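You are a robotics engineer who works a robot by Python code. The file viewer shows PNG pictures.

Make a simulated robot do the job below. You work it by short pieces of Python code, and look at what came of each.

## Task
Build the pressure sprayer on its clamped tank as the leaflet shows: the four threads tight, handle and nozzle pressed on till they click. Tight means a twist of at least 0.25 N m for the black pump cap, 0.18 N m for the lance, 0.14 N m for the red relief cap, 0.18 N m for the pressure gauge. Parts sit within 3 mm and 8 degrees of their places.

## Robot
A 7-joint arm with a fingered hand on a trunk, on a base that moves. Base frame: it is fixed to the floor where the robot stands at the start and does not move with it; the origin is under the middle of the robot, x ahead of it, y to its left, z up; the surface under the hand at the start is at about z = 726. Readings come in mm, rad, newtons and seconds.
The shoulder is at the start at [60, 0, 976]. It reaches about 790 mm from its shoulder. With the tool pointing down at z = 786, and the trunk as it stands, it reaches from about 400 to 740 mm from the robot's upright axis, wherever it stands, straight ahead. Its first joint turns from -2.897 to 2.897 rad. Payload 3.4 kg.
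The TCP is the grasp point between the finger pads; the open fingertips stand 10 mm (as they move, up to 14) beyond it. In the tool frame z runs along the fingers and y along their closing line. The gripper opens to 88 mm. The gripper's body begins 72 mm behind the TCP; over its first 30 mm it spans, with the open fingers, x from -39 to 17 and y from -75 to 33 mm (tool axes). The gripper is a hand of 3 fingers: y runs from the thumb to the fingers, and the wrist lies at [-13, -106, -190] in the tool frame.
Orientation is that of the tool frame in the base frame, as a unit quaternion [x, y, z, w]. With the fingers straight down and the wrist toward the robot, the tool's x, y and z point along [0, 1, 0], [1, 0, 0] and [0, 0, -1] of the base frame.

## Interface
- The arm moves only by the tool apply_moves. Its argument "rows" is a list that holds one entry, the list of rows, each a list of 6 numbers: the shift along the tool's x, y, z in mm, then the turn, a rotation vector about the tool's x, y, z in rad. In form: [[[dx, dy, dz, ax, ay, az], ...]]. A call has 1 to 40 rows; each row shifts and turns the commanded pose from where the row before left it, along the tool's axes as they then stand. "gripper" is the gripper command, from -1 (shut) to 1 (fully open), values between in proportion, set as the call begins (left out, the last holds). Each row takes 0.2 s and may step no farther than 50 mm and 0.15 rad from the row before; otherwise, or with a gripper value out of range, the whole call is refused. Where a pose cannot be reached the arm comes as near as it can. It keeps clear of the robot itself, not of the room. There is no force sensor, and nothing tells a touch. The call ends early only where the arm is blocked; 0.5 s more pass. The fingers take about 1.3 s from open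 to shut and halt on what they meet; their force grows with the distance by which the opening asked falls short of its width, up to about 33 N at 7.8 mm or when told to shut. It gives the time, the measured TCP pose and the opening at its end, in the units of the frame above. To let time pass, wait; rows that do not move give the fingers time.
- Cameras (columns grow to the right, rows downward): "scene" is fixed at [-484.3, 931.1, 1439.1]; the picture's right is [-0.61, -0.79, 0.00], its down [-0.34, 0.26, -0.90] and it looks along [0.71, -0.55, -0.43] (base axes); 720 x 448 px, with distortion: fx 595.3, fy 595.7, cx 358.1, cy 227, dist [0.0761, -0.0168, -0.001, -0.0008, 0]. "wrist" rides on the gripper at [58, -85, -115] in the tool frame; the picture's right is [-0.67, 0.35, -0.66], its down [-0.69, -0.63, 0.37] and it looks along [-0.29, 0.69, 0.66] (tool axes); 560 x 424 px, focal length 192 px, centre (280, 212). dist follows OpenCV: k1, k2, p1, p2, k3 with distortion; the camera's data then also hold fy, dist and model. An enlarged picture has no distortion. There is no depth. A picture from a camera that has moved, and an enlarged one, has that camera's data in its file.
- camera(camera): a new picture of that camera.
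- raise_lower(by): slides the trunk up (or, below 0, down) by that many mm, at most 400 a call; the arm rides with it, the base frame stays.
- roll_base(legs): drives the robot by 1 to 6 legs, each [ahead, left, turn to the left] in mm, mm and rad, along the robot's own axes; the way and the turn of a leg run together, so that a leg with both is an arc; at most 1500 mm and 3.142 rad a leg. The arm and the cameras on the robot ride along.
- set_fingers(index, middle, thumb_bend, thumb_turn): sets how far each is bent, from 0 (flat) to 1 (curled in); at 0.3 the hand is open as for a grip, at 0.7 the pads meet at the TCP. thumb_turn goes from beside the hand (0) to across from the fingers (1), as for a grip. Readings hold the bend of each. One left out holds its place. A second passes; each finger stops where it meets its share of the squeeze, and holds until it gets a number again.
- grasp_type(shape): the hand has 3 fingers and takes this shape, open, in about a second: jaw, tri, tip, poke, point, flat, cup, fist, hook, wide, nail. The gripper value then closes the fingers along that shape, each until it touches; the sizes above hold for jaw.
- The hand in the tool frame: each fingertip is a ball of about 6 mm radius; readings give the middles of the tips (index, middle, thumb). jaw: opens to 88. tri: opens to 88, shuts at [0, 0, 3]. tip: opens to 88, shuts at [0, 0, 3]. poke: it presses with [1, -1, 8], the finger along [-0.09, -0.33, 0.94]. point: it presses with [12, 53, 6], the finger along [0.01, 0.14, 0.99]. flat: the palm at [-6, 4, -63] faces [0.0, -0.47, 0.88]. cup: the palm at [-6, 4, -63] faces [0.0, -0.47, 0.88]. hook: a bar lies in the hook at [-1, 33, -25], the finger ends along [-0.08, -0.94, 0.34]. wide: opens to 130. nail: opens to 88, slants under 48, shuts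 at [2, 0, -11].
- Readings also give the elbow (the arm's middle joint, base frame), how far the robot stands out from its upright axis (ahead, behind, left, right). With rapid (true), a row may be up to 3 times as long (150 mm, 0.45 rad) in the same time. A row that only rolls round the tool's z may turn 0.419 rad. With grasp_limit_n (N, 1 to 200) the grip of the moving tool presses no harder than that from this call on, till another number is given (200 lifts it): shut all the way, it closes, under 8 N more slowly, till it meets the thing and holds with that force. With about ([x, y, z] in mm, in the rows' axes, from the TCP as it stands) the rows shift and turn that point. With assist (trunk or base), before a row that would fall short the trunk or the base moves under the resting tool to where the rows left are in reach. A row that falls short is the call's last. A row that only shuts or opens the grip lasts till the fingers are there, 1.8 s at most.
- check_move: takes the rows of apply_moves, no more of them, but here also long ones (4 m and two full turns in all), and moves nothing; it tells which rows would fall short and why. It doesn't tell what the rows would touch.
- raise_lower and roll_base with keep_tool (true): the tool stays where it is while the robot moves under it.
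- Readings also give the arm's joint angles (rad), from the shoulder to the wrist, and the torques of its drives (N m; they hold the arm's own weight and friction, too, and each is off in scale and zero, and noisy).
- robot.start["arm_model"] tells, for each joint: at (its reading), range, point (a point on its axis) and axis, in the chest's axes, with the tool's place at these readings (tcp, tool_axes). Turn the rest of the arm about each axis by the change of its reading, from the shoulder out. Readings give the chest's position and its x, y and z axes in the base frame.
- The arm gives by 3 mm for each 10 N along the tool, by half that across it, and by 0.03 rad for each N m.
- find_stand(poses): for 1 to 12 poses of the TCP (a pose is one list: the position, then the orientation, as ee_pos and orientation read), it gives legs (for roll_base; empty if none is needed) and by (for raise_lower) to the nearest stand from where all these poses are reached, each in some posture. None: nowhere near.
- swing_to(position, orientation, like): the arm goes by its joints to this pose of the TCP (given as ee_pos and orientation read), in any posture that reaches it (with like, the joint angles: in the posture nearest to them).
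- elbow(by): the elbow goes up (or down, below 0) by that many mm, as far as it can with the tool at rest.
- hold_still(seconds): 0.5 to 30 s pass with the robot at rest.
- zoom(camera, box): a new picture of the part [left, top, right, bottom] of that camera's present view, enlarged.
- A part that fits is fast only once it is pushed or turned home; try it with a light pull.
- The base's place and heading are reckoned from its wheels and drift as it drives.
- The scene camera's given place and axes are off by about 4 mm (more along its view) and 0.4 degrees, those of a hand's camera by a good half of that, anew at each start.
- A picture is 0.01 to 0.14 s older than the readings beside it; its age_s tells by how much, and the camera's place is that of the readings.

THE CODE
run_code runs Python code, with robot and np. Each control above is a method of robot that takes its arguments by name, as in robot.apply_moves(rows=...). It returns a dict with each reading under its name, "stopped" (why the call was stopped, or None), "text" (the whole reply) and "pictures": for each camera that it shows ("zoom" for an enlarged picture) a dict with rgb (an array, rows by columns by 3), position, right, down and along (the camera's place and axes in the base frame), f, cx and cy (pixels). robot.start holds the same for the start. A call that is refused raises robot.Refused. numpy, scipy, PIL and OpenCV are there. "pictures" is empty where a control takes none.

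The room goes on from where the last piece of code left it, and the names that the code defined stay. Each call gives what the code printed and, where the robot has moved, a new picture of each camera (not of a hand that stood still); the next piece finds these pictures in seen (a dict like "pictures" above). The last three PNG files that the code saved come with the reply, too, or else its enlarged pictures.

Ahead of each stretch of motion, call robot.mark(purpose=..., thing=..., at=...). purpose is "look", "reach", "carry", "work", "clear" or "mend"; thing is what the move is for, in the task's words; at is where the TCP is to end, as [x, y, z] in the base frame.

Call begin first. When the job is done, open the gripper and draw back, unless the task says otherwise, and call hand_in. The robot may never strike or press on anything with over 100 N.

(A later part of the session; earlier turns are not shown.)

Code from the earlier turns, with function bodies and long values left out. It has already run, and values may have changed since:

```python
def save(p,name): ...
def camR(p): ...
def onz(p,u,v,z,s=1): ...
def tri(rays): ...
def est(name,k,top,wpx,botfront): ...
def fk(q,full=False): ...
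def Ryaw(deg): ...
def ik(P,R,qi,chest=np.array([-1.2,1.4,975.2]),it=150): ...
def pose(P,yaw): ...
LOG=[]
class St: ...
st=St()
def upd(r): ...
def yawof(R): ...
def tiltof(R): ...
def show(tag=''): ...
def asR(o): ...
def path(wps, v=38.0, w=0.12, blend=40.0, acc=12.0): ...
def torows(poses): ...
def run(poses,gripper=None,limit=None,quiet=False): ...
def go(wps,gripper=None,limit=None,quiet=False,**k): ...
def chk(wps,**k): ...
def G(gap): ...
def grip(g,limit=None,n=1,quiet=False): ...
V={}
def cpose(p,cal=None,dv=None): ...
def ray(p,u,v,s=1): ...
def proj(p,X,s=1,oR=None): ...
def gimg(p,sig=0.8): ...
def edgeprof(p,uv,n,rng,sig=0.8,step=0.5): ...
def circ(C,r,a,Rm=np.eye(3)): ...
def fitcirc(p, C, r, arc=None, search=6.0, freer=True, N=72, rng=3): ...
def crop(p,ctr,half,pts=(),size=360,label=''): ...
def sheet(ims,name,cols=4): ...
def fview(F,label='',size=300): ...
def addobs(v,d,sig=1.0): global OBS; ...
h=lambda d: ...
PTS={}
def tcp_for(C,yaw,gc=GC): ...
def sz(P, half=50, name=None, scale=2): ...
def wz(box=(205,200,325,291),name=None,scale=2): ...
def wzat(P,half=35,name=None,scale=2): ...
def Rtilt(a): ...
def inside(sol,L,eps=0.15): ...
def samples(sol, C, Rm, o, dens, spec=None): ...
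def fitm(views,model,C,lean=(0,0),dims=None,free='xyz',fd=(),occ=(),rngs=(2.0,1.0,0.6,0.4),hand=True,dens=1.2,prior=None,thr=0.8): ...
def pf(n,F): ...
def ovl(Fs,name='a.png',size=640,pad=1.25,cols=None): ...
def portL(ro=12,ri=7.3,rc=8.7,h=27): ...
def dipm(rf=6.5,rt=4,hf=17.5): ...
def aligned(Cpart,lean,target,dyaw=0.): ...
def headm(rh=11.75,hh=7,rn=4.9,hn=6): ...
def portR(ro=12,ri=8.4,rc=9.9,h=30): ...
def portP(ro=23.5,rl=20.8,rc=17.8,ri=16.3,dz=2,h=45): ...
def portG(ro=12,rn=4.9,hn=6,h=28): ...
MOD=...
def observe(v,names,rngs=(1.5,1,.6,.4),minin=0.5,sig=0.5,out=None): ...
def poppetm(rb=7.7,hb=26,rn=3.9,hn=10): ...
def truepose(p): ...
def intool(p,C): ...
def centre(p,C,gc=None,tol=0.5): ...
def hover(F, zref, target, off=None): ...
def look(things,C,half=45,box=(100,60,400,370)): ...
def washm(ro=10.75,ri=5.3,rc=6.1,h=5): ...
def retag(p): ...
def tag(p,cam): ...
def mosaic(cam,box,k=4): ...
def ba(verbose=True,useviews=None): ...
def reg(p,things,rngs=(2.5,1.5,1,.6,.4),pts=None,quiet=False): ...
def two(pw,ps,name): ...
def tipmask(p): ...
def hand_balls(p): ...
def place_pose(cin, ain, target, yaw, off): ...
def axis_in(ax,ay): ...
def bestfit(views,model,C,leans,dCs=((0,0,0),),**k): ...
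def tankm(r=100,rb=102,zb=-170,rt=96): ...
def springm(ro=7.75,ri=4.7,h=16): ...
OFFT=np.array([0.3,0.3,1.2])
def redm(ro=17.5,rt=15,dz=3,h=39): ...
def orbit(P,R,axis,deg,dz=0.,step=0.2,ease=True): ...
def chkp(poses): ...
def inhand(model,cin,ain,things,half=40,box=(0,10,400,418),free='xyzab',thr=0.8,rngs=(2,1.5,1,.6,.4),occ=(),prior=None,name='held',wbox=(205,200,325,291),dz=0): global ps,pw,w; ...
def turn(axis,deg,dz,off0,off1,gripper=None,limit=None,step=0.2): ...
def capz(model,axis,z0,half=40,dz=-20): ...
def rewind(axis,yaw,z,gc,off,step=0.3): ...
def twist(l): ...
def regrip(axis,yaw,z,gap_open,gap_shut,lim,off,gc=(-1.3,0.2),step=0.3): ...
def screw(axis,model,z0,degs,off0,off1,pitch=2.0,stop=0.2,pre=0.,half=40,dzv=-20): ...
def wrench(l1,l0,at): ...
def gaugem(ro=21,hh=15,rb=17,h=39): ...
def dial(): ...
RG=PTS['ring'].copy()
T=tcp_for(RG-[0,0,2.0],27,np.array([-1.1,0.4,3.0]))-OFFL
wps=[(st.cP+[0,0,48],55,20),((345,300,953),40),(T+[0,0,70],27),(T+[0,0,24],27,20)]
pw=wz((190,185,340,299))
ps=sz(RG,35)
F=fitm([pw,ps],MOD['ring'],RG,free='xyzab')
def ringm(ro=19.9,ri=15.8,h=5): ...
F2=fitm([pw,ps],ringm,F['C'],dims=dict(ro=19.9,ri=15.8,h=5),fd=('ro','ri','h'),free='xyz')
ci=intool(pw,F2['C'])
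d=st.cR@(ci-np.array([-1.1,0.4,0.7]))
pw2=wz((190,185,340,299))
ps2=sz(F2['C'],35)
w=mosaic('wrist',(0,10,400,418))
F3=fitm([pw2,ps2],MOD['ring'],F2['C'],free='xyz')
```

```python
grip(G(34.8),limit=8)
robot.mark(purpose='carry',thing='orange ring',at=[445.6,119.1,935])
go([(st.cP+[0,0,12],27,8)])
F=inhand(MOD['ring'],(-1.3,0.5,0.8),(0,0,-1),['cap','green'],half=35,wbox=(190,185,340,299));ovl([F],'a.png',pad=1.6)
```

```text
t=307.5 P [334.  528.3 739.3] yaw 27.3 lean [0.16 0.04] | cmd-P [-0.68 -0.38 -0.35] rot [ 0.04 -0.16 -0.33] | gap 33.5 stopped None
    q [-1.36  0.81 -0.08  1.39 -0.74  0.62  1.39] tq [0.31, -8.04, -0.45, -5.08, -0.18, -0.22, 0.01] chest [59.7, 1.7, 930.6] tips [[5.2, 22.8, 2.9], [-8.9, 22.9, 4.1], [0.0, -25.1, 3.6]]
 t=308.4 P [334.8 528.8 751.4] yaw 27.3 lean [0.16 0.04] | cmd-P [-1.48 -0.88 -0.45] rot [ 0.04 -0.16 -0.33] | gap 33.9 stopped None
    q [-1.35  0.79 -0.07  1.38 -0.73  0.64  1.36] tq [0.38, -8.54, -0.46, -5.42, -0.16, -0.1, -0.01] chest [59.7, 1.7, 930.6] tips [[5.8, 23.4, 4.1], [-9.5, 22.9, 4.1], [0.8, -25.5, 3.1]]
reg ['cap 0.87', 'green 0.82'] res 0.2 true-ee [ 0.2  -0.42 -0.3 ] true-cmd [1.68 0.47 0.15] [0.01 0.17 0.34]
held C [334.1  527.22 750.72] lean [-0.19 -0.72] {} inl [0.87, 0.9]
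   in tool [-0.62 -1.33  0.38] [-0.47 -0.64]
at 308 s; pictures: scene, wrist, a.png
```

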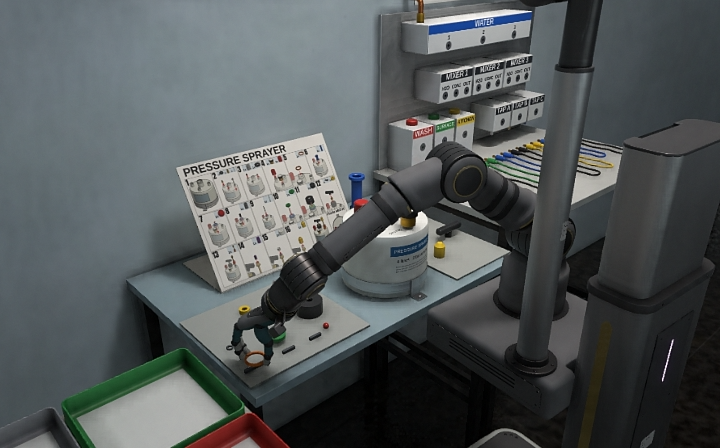

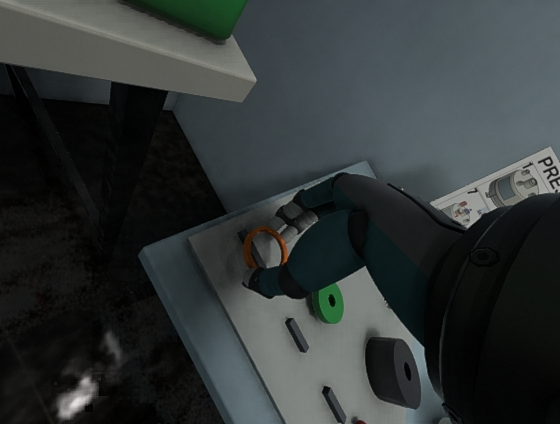

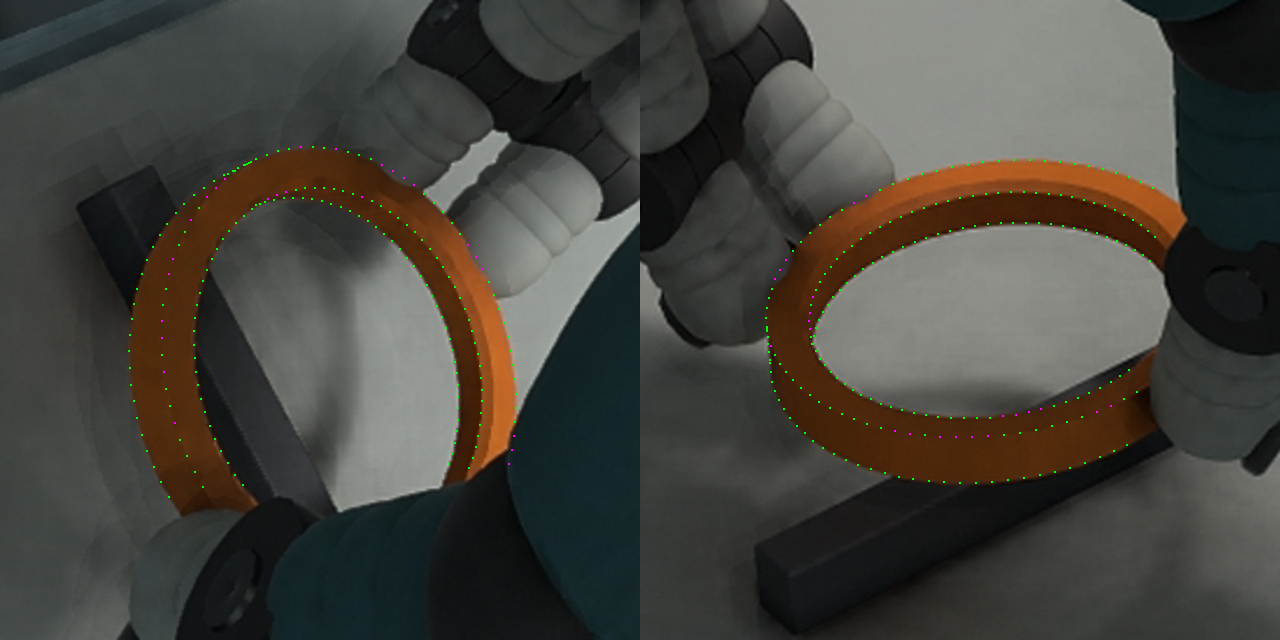

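```python
AP=np.array([445.7,119.15]);cin=F['cin'].copy();ain=F['ain'].copy()
H,RH=place_pose(cin,ain,np.r_[AP,937.5],49,OFFT);print(H)
wps=[(st.cP+[0,0,40],27,25),((365,380,940),35),((420,200,978),45),(H+[0,0,30],RH),(H,RH,10)]
chk(wps);go(wps)
F=inhand(MOD['ring'],cin,ain,['Ered','Egauge','cap','green'],half=40,wbox=(190,185,340,299),dz=-8)
Fp=fitm([pw,ps],MOD['Ppump'],PTS['Ppump'],free='xyz',occ=[(MOD['ring'],F['C'],F['lean'])]);pf('neck',Fp);ovl([F,Fp],'a.png',pad=1.1)
```

```text
[445.81 120.27 936.66]
20 every row is in reach
fingertips at the last pose, as now bent (base frame): [[459.0, 141.0, 933.0], [471.0, 132.0, 933.0], [430.0, 102.0, 935.0]]
 t=312.9 P [446.8 121.  939.2] yaw 49.1 lean [0.43 0.82] | cmd-P [-0.99 -0.73 -2.54] rot [ 0.02 -0.37 -0.14] | gap 33.9 stopped None
    q [-1.02 -0.38 -0.74  2.14  0.14  0.76 -0.69] tq [0.31, -0.61, 1.61, -5.17, 0.12, -0.56, 0.05] chest [59.6, 0.4, 930.3] tips [[5.8, 23.4, 4.1], [-9.8, 22.3, 4.0], [0.8, -25.5, 3.1]]
reg ['Ered 0.62', 'Egauge 0.85', 'cap 0.56', 'green 0.65'] res 0.5 true-ee [ 0.93  0.2  -1.1 ] true-cmd [1.93 0.93 1.45] [0.16 0.38 0.17]
held C [447.64 119.58 937.86] lean [0.34 0.04] {} inl [0.9, 0.78]
   in tool [-0.99 -1.29  0.26] [-0.31 -0.51]
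neck C [445.75 119.19 926.03] lean [0. 0.] {} inl [0.58, 0.76]
at 313 s; pictures: scene, wrist, a.png
```

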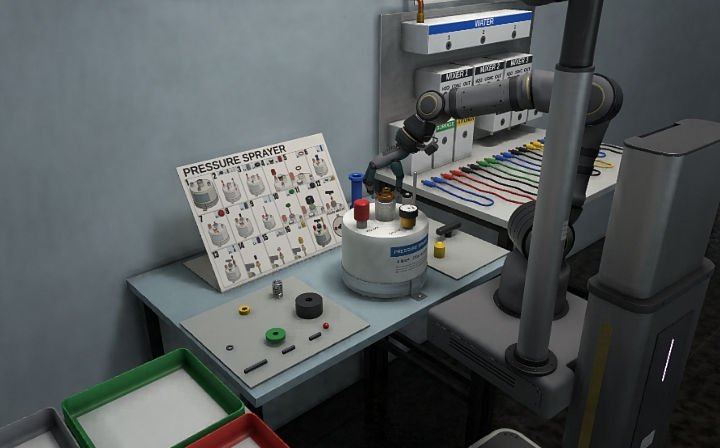

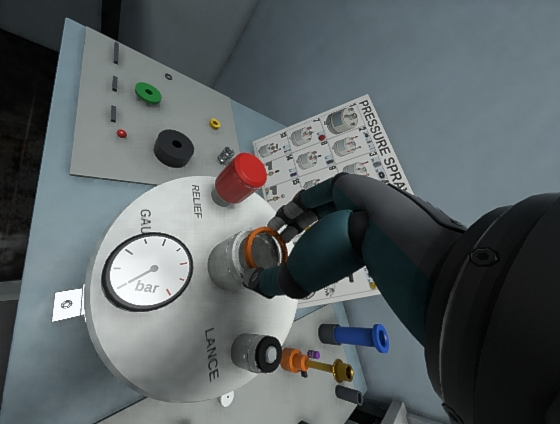

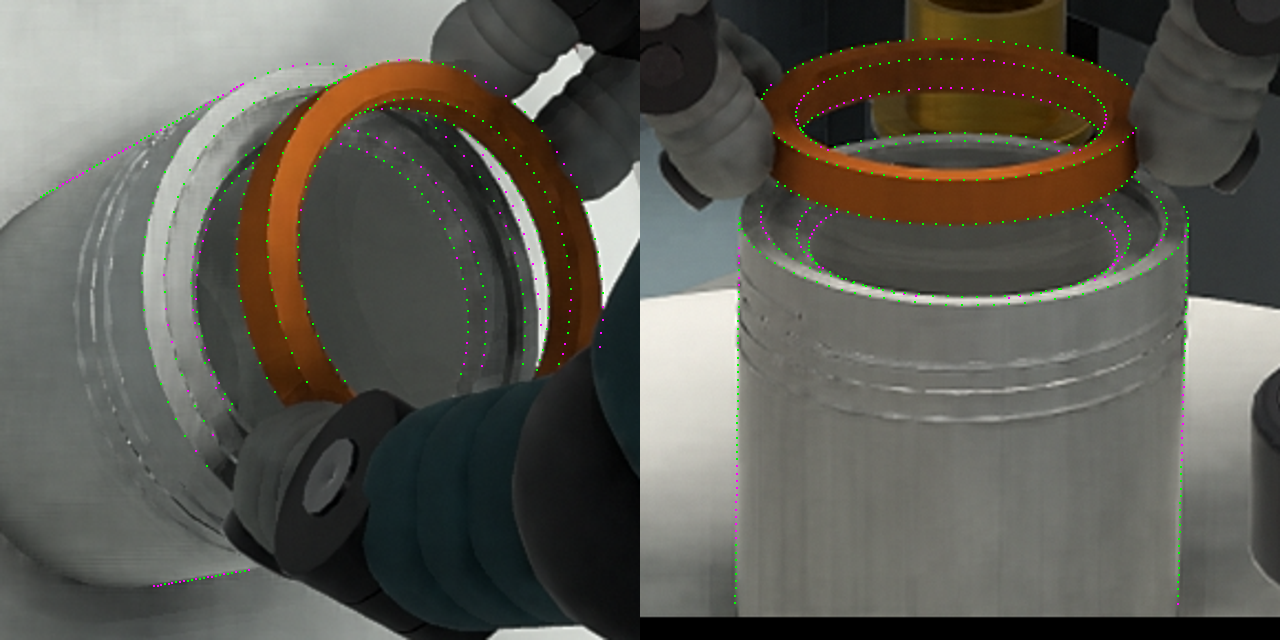

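```python
go([(st.cP+[-1.9,-0.4,-3.3],st.cR,3)],quiet=True)
F=inhand(MOD['ring'],F['cin'],F['ain'],['Ered','Egauge','cap','green'],half=40,wbox=(190,185,340,299),dz=-8)
Fp=fitm([pw,ps],MOD['Ppump'],PTS['Ppump'],free='xyz',occ=[(MOD['ring'],F['C'],F['lean'])]);pf('neck',Fp);ovl([F,Fp],'a.png',pad=1.1)
```

```text
reg ['Ered 0.67', 'Egauge 0.90', 'cap 0.58', 'green 0.67'] res 0.5 true-ee [-0.29 -0.54 -1.01] true-cmd [1.7  0.99 0.73] [0.14 0.31 0.16]
held C [445.75 119.18 933.95] lean [0.83 0.15] {} inl [0.88, 0.63]
   in tool [-1.21 -1.17  0.15] [-0.68 -0.08]
neck C [445.73 119.22 926.08] lean [0. 0.] {} inl [0.7, 0.76]
at 314 s; pictures: scene, wrist, a.png
```

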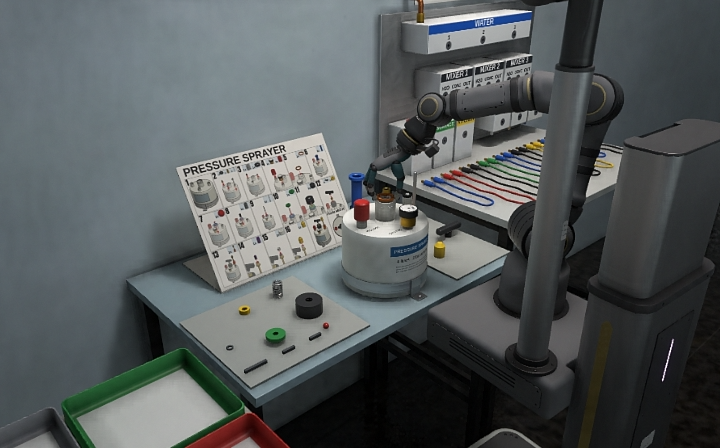

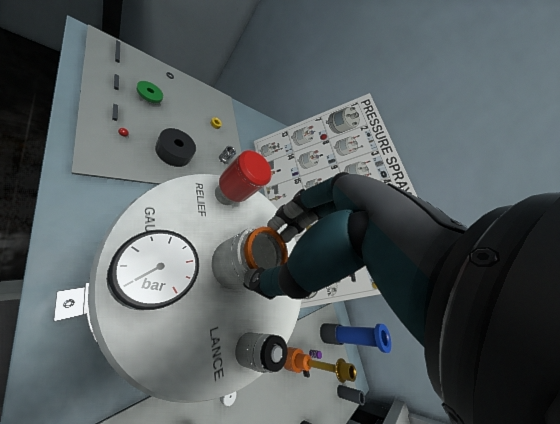

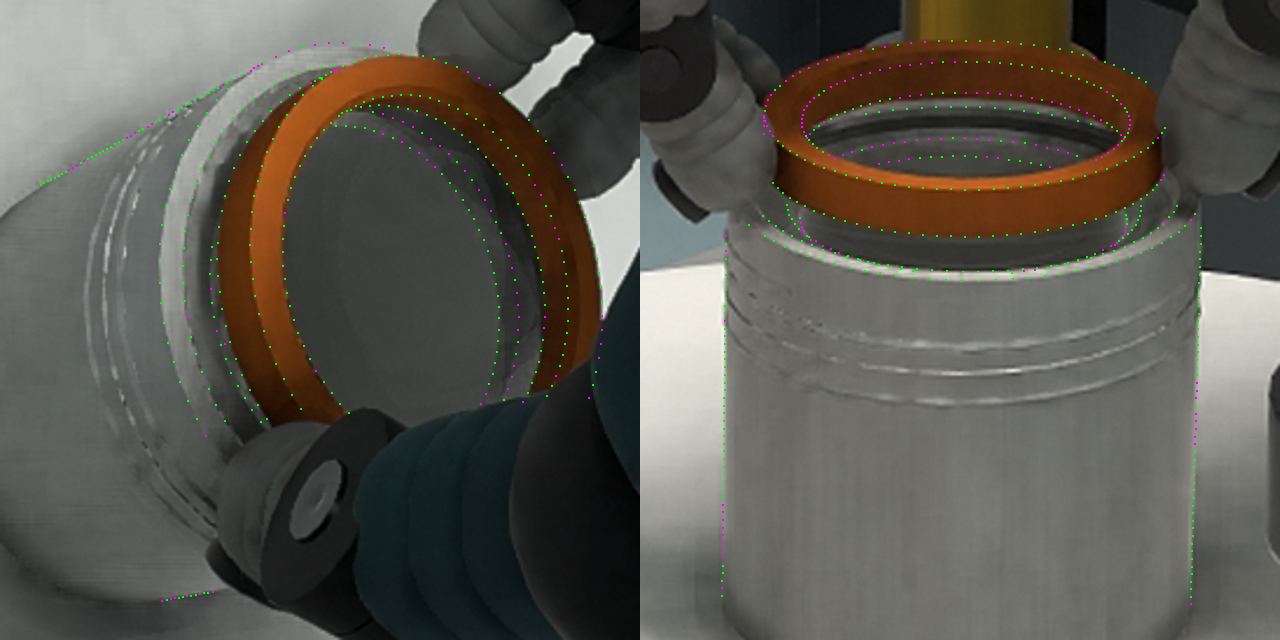

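```python
robot.mark(purpose='clear',thing='orange ring',at=st.cP.tolist())
grip(G(46))
w=mosaic('wrist',(0,10,400,418));reg(w,['Ered','Egauge','cap','green']);pw=wz((190,185,340,299));pw['dv']=w['dv'];ps=sz(np.r_[AP,922],40)
F=fitm([pw,ps],MOD['ring'],np.r_[AP,929],free='xyzab',occ=[(MOD['Ppump'],PTS['Ppump'])]);pf('ring',F);ovl([F],'a.png',pad=1.5)
```

```text
t=315.0 P [445.6 121.3 934.8] yaw 49.1 lean [0.43 0.82] | cmd-P [-1.69 -1.43 -1.44] rot [ 0.02 -0.37 -0.14] | gap 45.6 stopped None
    q [-1.01 -0.38 -0.73  2.16  0.13  0.74 -0.69] tq [0.2, -0.59, 1.26, -5.6, 0.19, -0.46, 0.02] chest [59.6, 0.4, 930.3] tips [[6.4, 29.3, 4.3], [-9.5, 29.3, 3.7], [-0.4, -29.3, 2.8]]
reg ['Ered 0.69', 'Egauge 0.93', 'cap 0.59', 'green 0.65'] res 0.6 true-ee [-0.49 -0.46 -1.38] true-cmd [1.21 0.97 0.06] [0.11 0.36 0.15]
ring C [445.94 118.71 929.03] lean [-0.05  0.13] {} inl [0.88, 0.8]
at 315 s; pictures: scene, wrist, a.png
```

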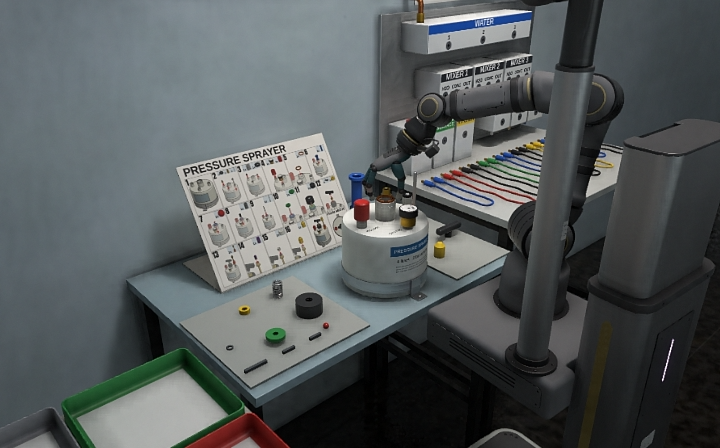

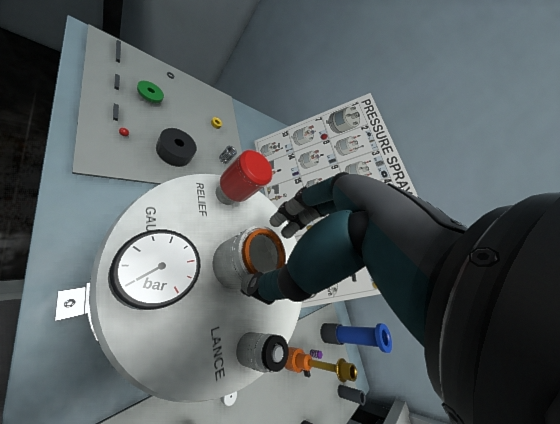

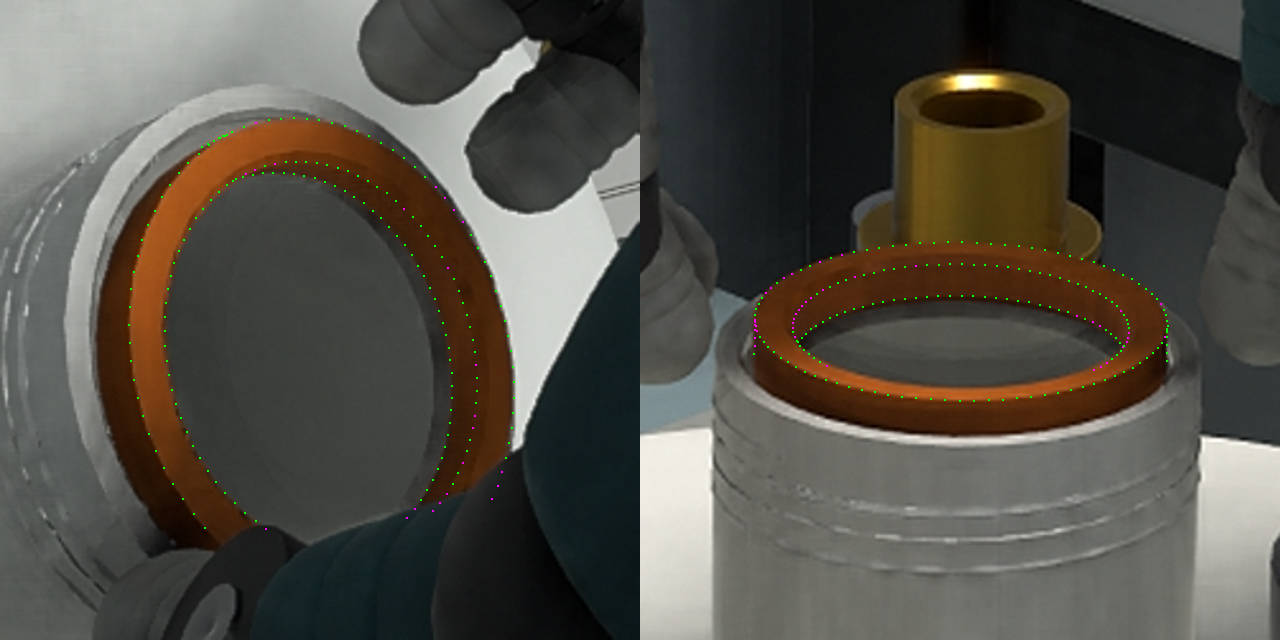

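```python
PTS['Ering']=F['C'].copy();MOD['Ering']=MOD['ring']
pb=wz((280,305,410,403),'a.png');pb['dv']=w['dv']
sb=sz(np.array([700,-60,820.]),80,'b.png')
V['w11']=w
```

```text
at 315 s; pictures: a.png, b.png
```

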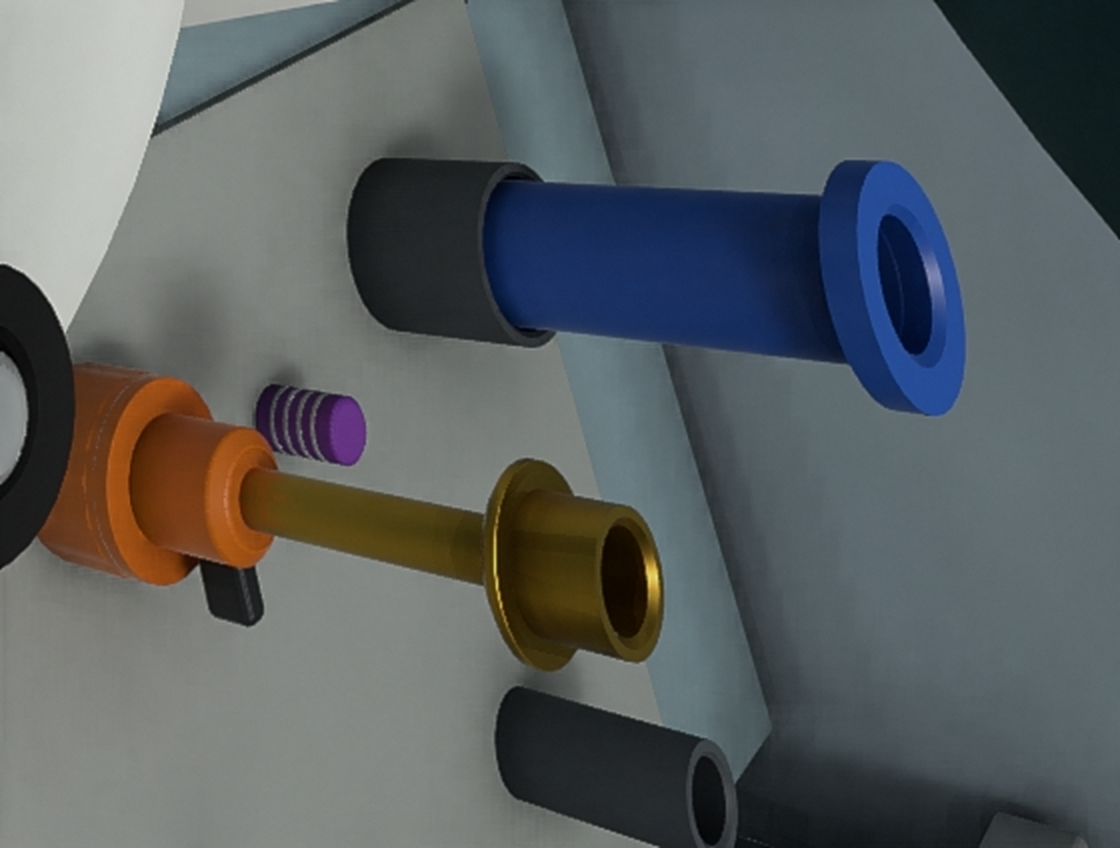

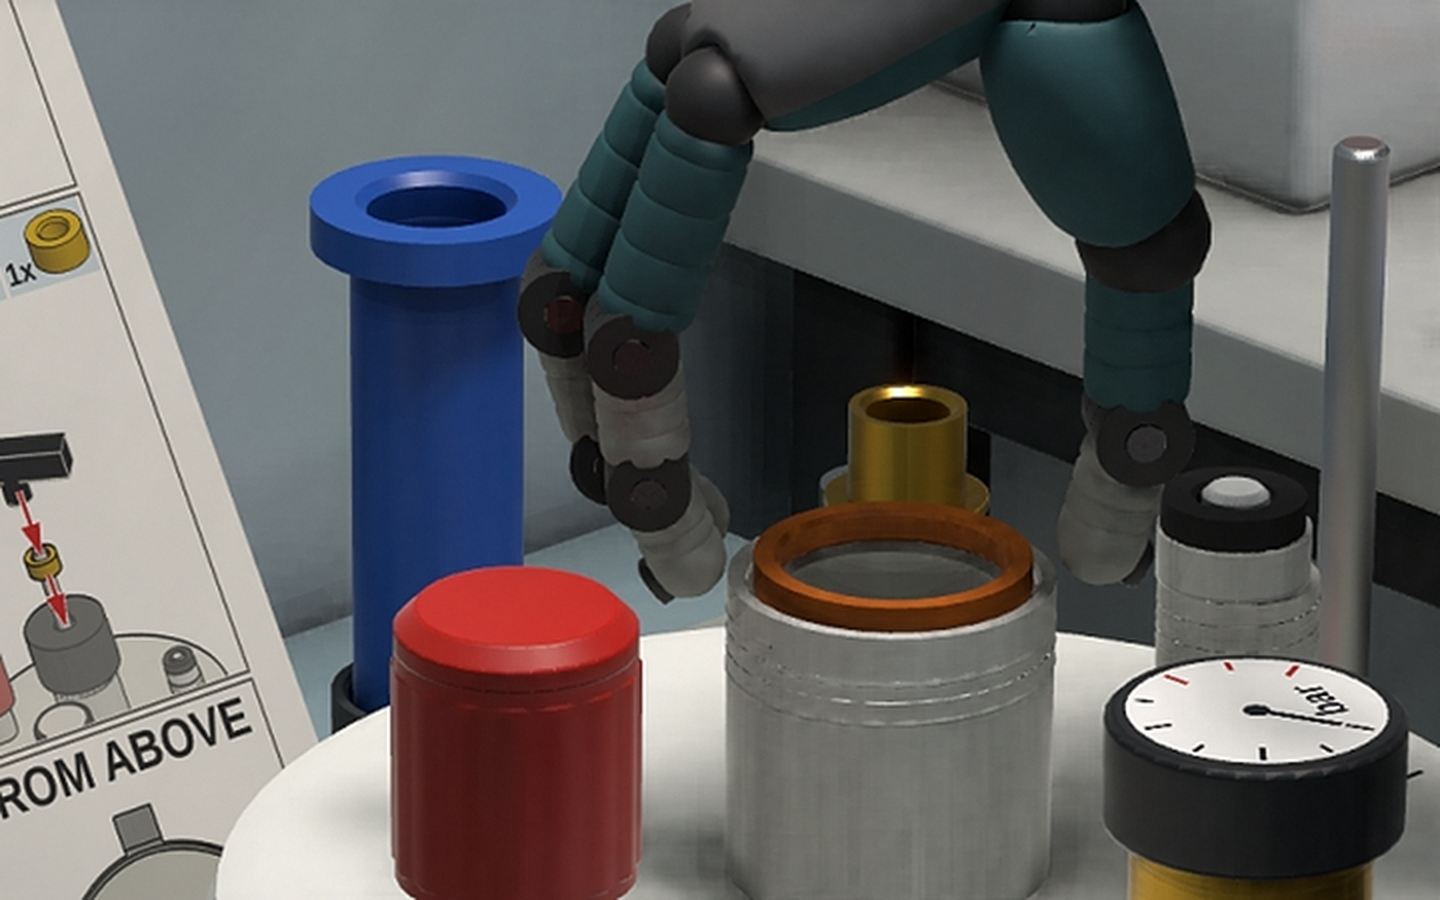

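```python
def bluem(rf=22.4,hf=8,rb=15.4,rc=14.3,ri=12.5,L=134,Lv=None): return [(rc,rf,-1.8,0,'tis'),(ri,rf,-hf,-1.8,'ibs'),(ri,rb,-L,-hf,'s')]
FB=fitm([pb,sb],bluem,PTS['blue'],dims=dict(rf=22.4,hf=8,rb=15.4,rc=14.3,ri=12.5,L=90),fd=('rf','hf','rb','rc','ri'),free='xyzab');pf('blue',FB)
hold=lambda ro=19,ri=17,h=38:[(ri,ro,-h,0,'tisb')]
FH=fitm([pb],hold,np.r_[FB['C'][:2],764],dims=dict(ro=19,ri=17,h=38),fd=('ro','ri','h'),free='z',occ=[(bluem(),FB['C'])],rngs=(4,3,2,1,.6));pf('holder',FH)
def lancem(rt=10,ht=19,rf=14.3,hf=2.5,rs=5,ri=7,rc=8.3,z1=-82,r1=11,z2=-101,r2=17.2,L=131):
    return [(rc,rt,-1.2,0,'tis'),(ri,rt,-ht,-1.2,'is'),(0,rf,-ht-hf,-ht,'tsb'),(0,rs,z1,-ht-hf,'s'),(0,r1,z2,z1-2,'tsb'),(0,r2,-L,z2-1.5,'tsb')]
FL=fitm([pb,sb],lambda **k:lancem(**k)[:4],PTS['lance'],dims=dict(rt=10,ht=19,rf=14.3,hf=2.5,rs=5,ri=7,rc=8.3),fd=('rt','ht','rf','hf','rs','ri','rc'),free='xyz',occ=[(MOD['Ering'],PTS['Ering']),(MOD['Ppump'],PTS['Ppump'])]);pf('lance',FL)
FL2=fitm([pb],lancem,FL['C'],dims=dict(FL['dims'],z1=-82,r1=11,z2=-101,r2=17.2),fd=('z1','r1','z2','r2'),free='',rngs=(5,3,2,1,.6));pf('lance',FL2)
ovl([FB,FH,FL2],'a.png',size=900,pad=1.05)
```

```text
blue C [744.32 -31.46 861.24] lean [-0.62  0.23] {'rf': 22.32, 'hf': 7.93, 'rb': 15.27, 'rc': 14.18, 'ri': 12.26, 'L': 90.0} inl [0.61, 0.48]
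holder C [744.32 -31.46 767.3 ] lean [0. 0.] {'ro': 19.26, 'ri': 17.08, 'h': 39.58} inl [0.83]
lance C [624.46 -38.67 857.69] lean [0. 0.] {'rt': 9.81, 'ht': 17.87, 'rf': 13.83, 'hf': 3.14, 'rs': 4.82, 'ri': 6.93, 'rc': 8.26} inl [0.64, 0.31]
lance C [624.46 -38.67 857.69] lean [0. 0.] {'rt': 9.81, 'ht': 17.87, 'rf': 13.83, 'hf': 3.14, 'rs': 4.82, 'ri': 6.93, 'rc': 8.26, 'z1': -80.65, 'r1': 11.01, 'z2': -102.36, 'r2': 16.84} inl [0.65]
at 315 s; pictures: a.png
```

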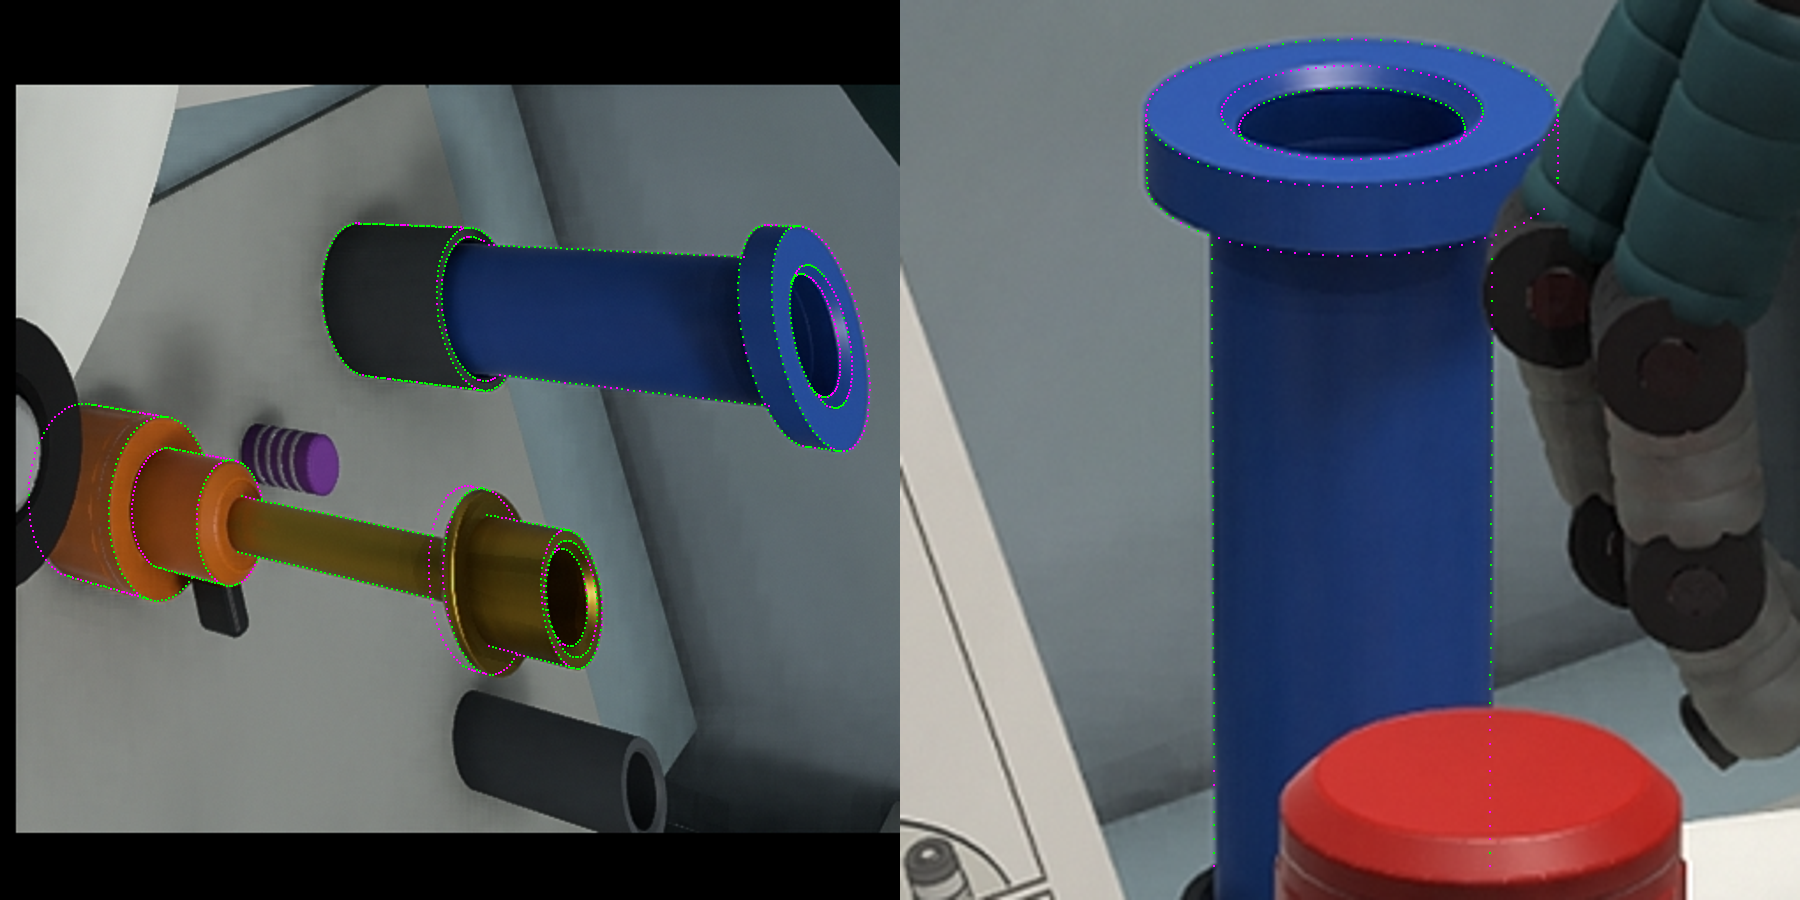

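```python
MOD['blue']=bluem(rf=22.4,hf=8,rb=15.35,rc=14.2,ri=12.3,L=134)
LD=dict(rt=9.85,ht=16.5,rf=13.9,hf=2.5,rs=4.85,ri=6.95,rc=8.3,z1=-80.6,r1=11.0,z2=-102.4,r2=16.85)
MOD['lance']=lancem(**LD);PTS['lance']=np.array([625.2,-39.3,857.4])
BL=np.array([745.0,-31.9,861.2])
T=tcp_for(BL-[0,0,4],10,np.array([-1.1,0.4,3.0]))-[0.5,0.8,0.8]
wps=[(st.cP+[0,0,25],49,15),((560,60,975),35),(T+[0,0,60],10),(T+[0,0,20],10,20)]
chk(wps)
robot.mark(purpose='reach',thing='blue cylinder',at=T.tolist())
go(wps,gripper=G(58))
w=mosaic('wrist',(0,10,400,418));reg(w,['lance'])
pw=wz((180,180,340,301));pw['dv']=w['dv'];ps=sz(BL-[0,0,30],55)
F=fitm([pw,ps],MOD['blue'],BL,free='xyzab',occ=[(MOD['Ered'],PTS['Ered'])]);pf('blue',F);print(intool(pw,F['C']));ovl([F],'a.png');save(w,'b.png')
```

```text
15 every row is in reach
fingertips at the last pose, as now bent (base frame): [[773.0, -20.0, 875.0], [776.0, -35.0, 875.0], [716.0, -36.0, 876.0]]
 t=318.5 P [746.9 -30.  879.7] yaw 10.3 lean [ 0.01 -0.16] | cmd-P [-2.98 -1.69 -0.3 ] rot [-0.16 -0.01 -0.3 ] | gap 61.4 stopped None
    q [-0.28  1.   -0.96  0.87  1.16  1.02 -0.69] tq [-0.08, -8.53, -3.04, -3.77, 0.18, -0.59, -0.02] chest [59.9, -0.4, 930.4] tips [[6.6, 34.5, 3.8], [-10.2, 35.1, 2.9], [-0.4, -35.9, 2.8]]
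reg [] res -1.0 true-ee [-0.93 -0.38 -0.54] true-cmd [ 2.05  1.31 -0.24] [-0.09  0.04  0.32]
blue C [745.92 -32.46 860.91] lean [0.05 0.1 ] {} inl [0.26, 0.89]
[-2.01 -0.4  18.25]
at 319 s; pictures: scene, wrist, a.png, b.png
```

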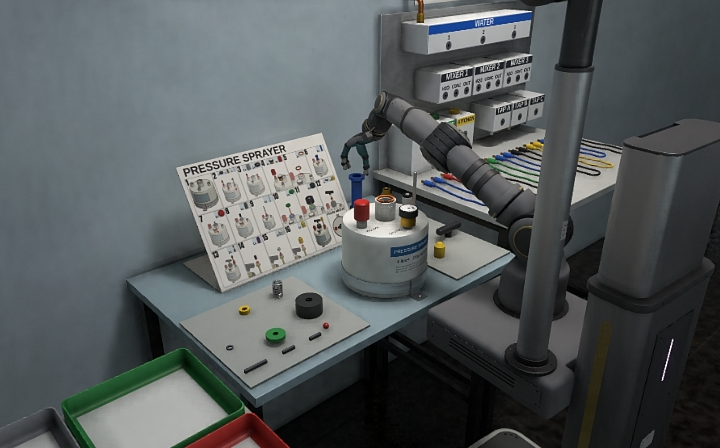

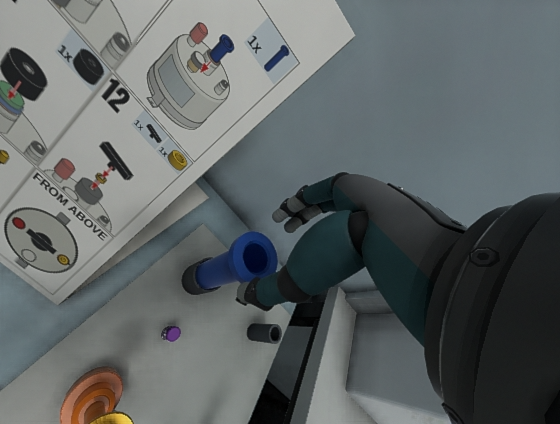

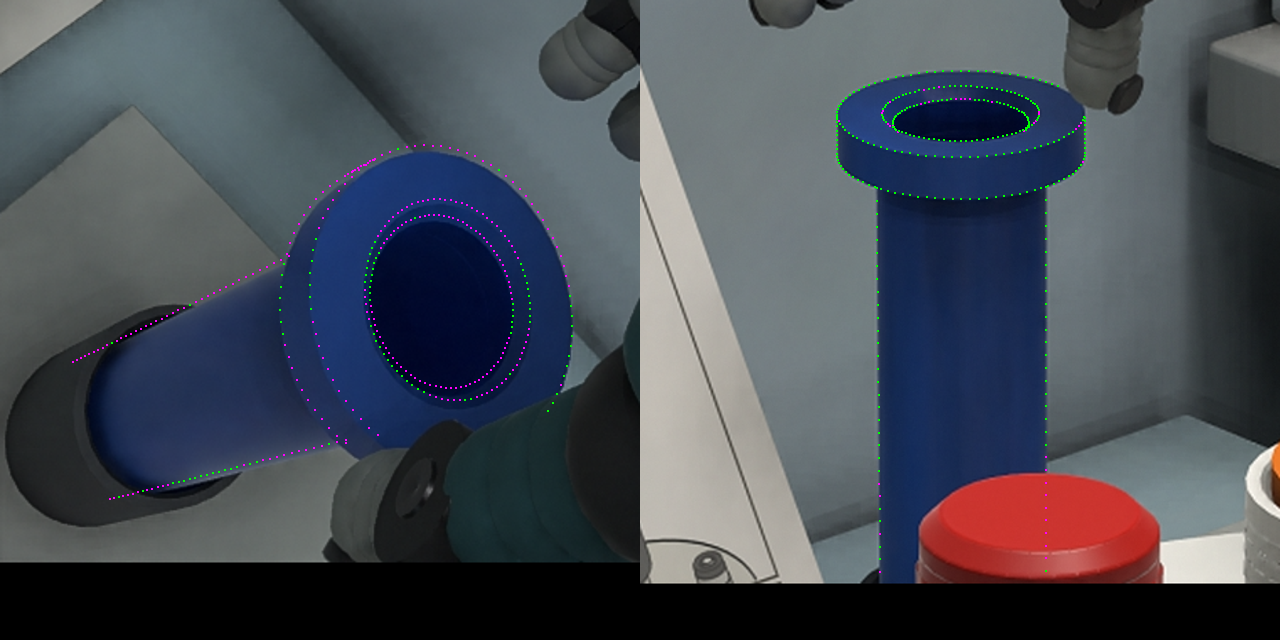

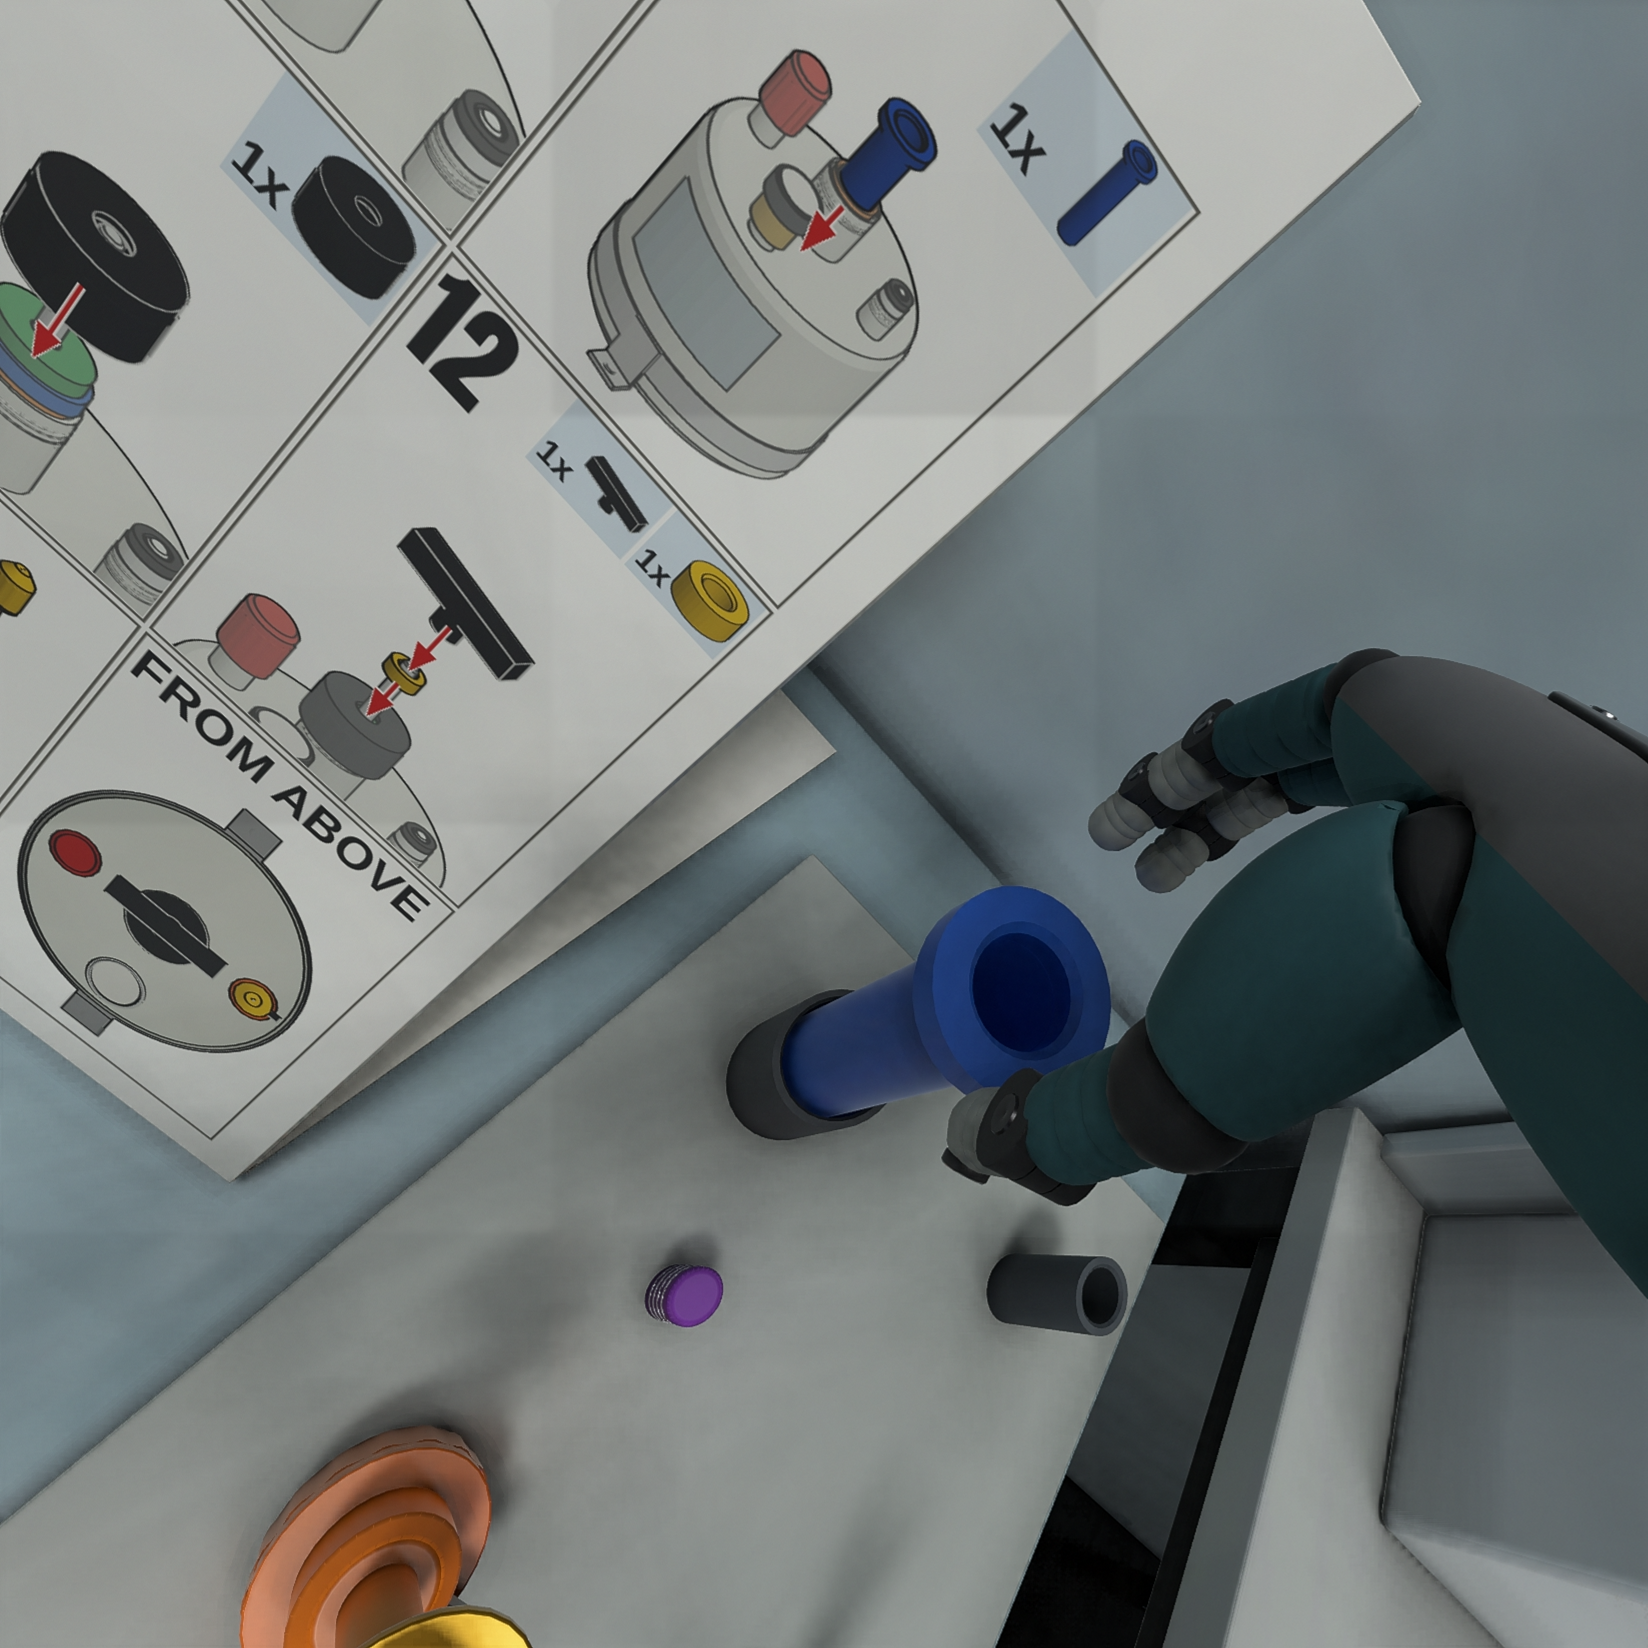

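```python
PTS['blue']=F['C'].copy()
reg(w,['blue'],pts={'matRbl':(813,855),'leafbr':(233,1182),'purple':(695,1296)})
pw['dv']=w['dv']
F=fitm([pw,ps],MOD['blue'],PTS['blue'],free='xyzab',occ=[(MOD['Ered'],PTS['Ered']),(hold(19.26,17.08,40),np.r_[PTS['blue'][:2],767.3])]);pf('blue',F);ci=intool(pw,F['C']);print(ci)
V['w12']=w
d=st.cR@(ci-np.array([-1.1,0.2,-1.0]))
go([(st.cP+d,10,10)],quiet=True)
grip(G(38.5),limit=14)
F=inhand(MOD['blue'],(-1.3,0.3,-1),(0,0,-1),['blue'],half=55,wbox=(180,180,340,301),dz=-30,occ=[(MOD['Ered'],PTS['Ered']),(hold(19.26,17.08,40),np.r_[PTS['blue'][:2],767.3])]);ovl([F],'a.png')
```

```text
reg ['blue 0.78'] res 2.7 true-ee [-0.08  0.19 -0.63] true-cmd [ 2.9   1.88 -0.33] [-0.05  0.04  0.02]
blue C [745.86 -32.43 860.94] lean [0.04 0.02] {} inl [0.82, 0.92]
[-2.4  -1.38 18.13]
 t=321.3 P [744.4 -31.3 860.2] yaw 10.3 lean [-0.01  0.16] | cmd-P [-1.82 -1.94  0.07] rot [ 0.16  0.01 -0.3 ] | gap 38.9 stopped None
    q [-0.3   1.   -0.93  0.94  1.17  0.97 -0.74] tq [0.0, -8.7, -3.16, -3.88, 0.21, -0.52, 0.01] chest [60.0, -0.4, 930.4] tips [[5.3, 25.9, 3.3], [-9.4, 25.9, 2.8], [0.1, -25.8, 2.1]]
reg ['blue 0.51'] res 0.2 true-ee [0.17 0.25 0.67] true-cmd [1.98 2.19 0.61] [-0.06 -0.07  0.31]
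held C [746.04 -32.42 860.88] lean [0.2  0.52] {} inl [0.6, 0.9]
   in tool [-1.62  1.21 -0.  ] [0.41 0.35]
at 321 s; pictures: scene, wrist, a.png
```

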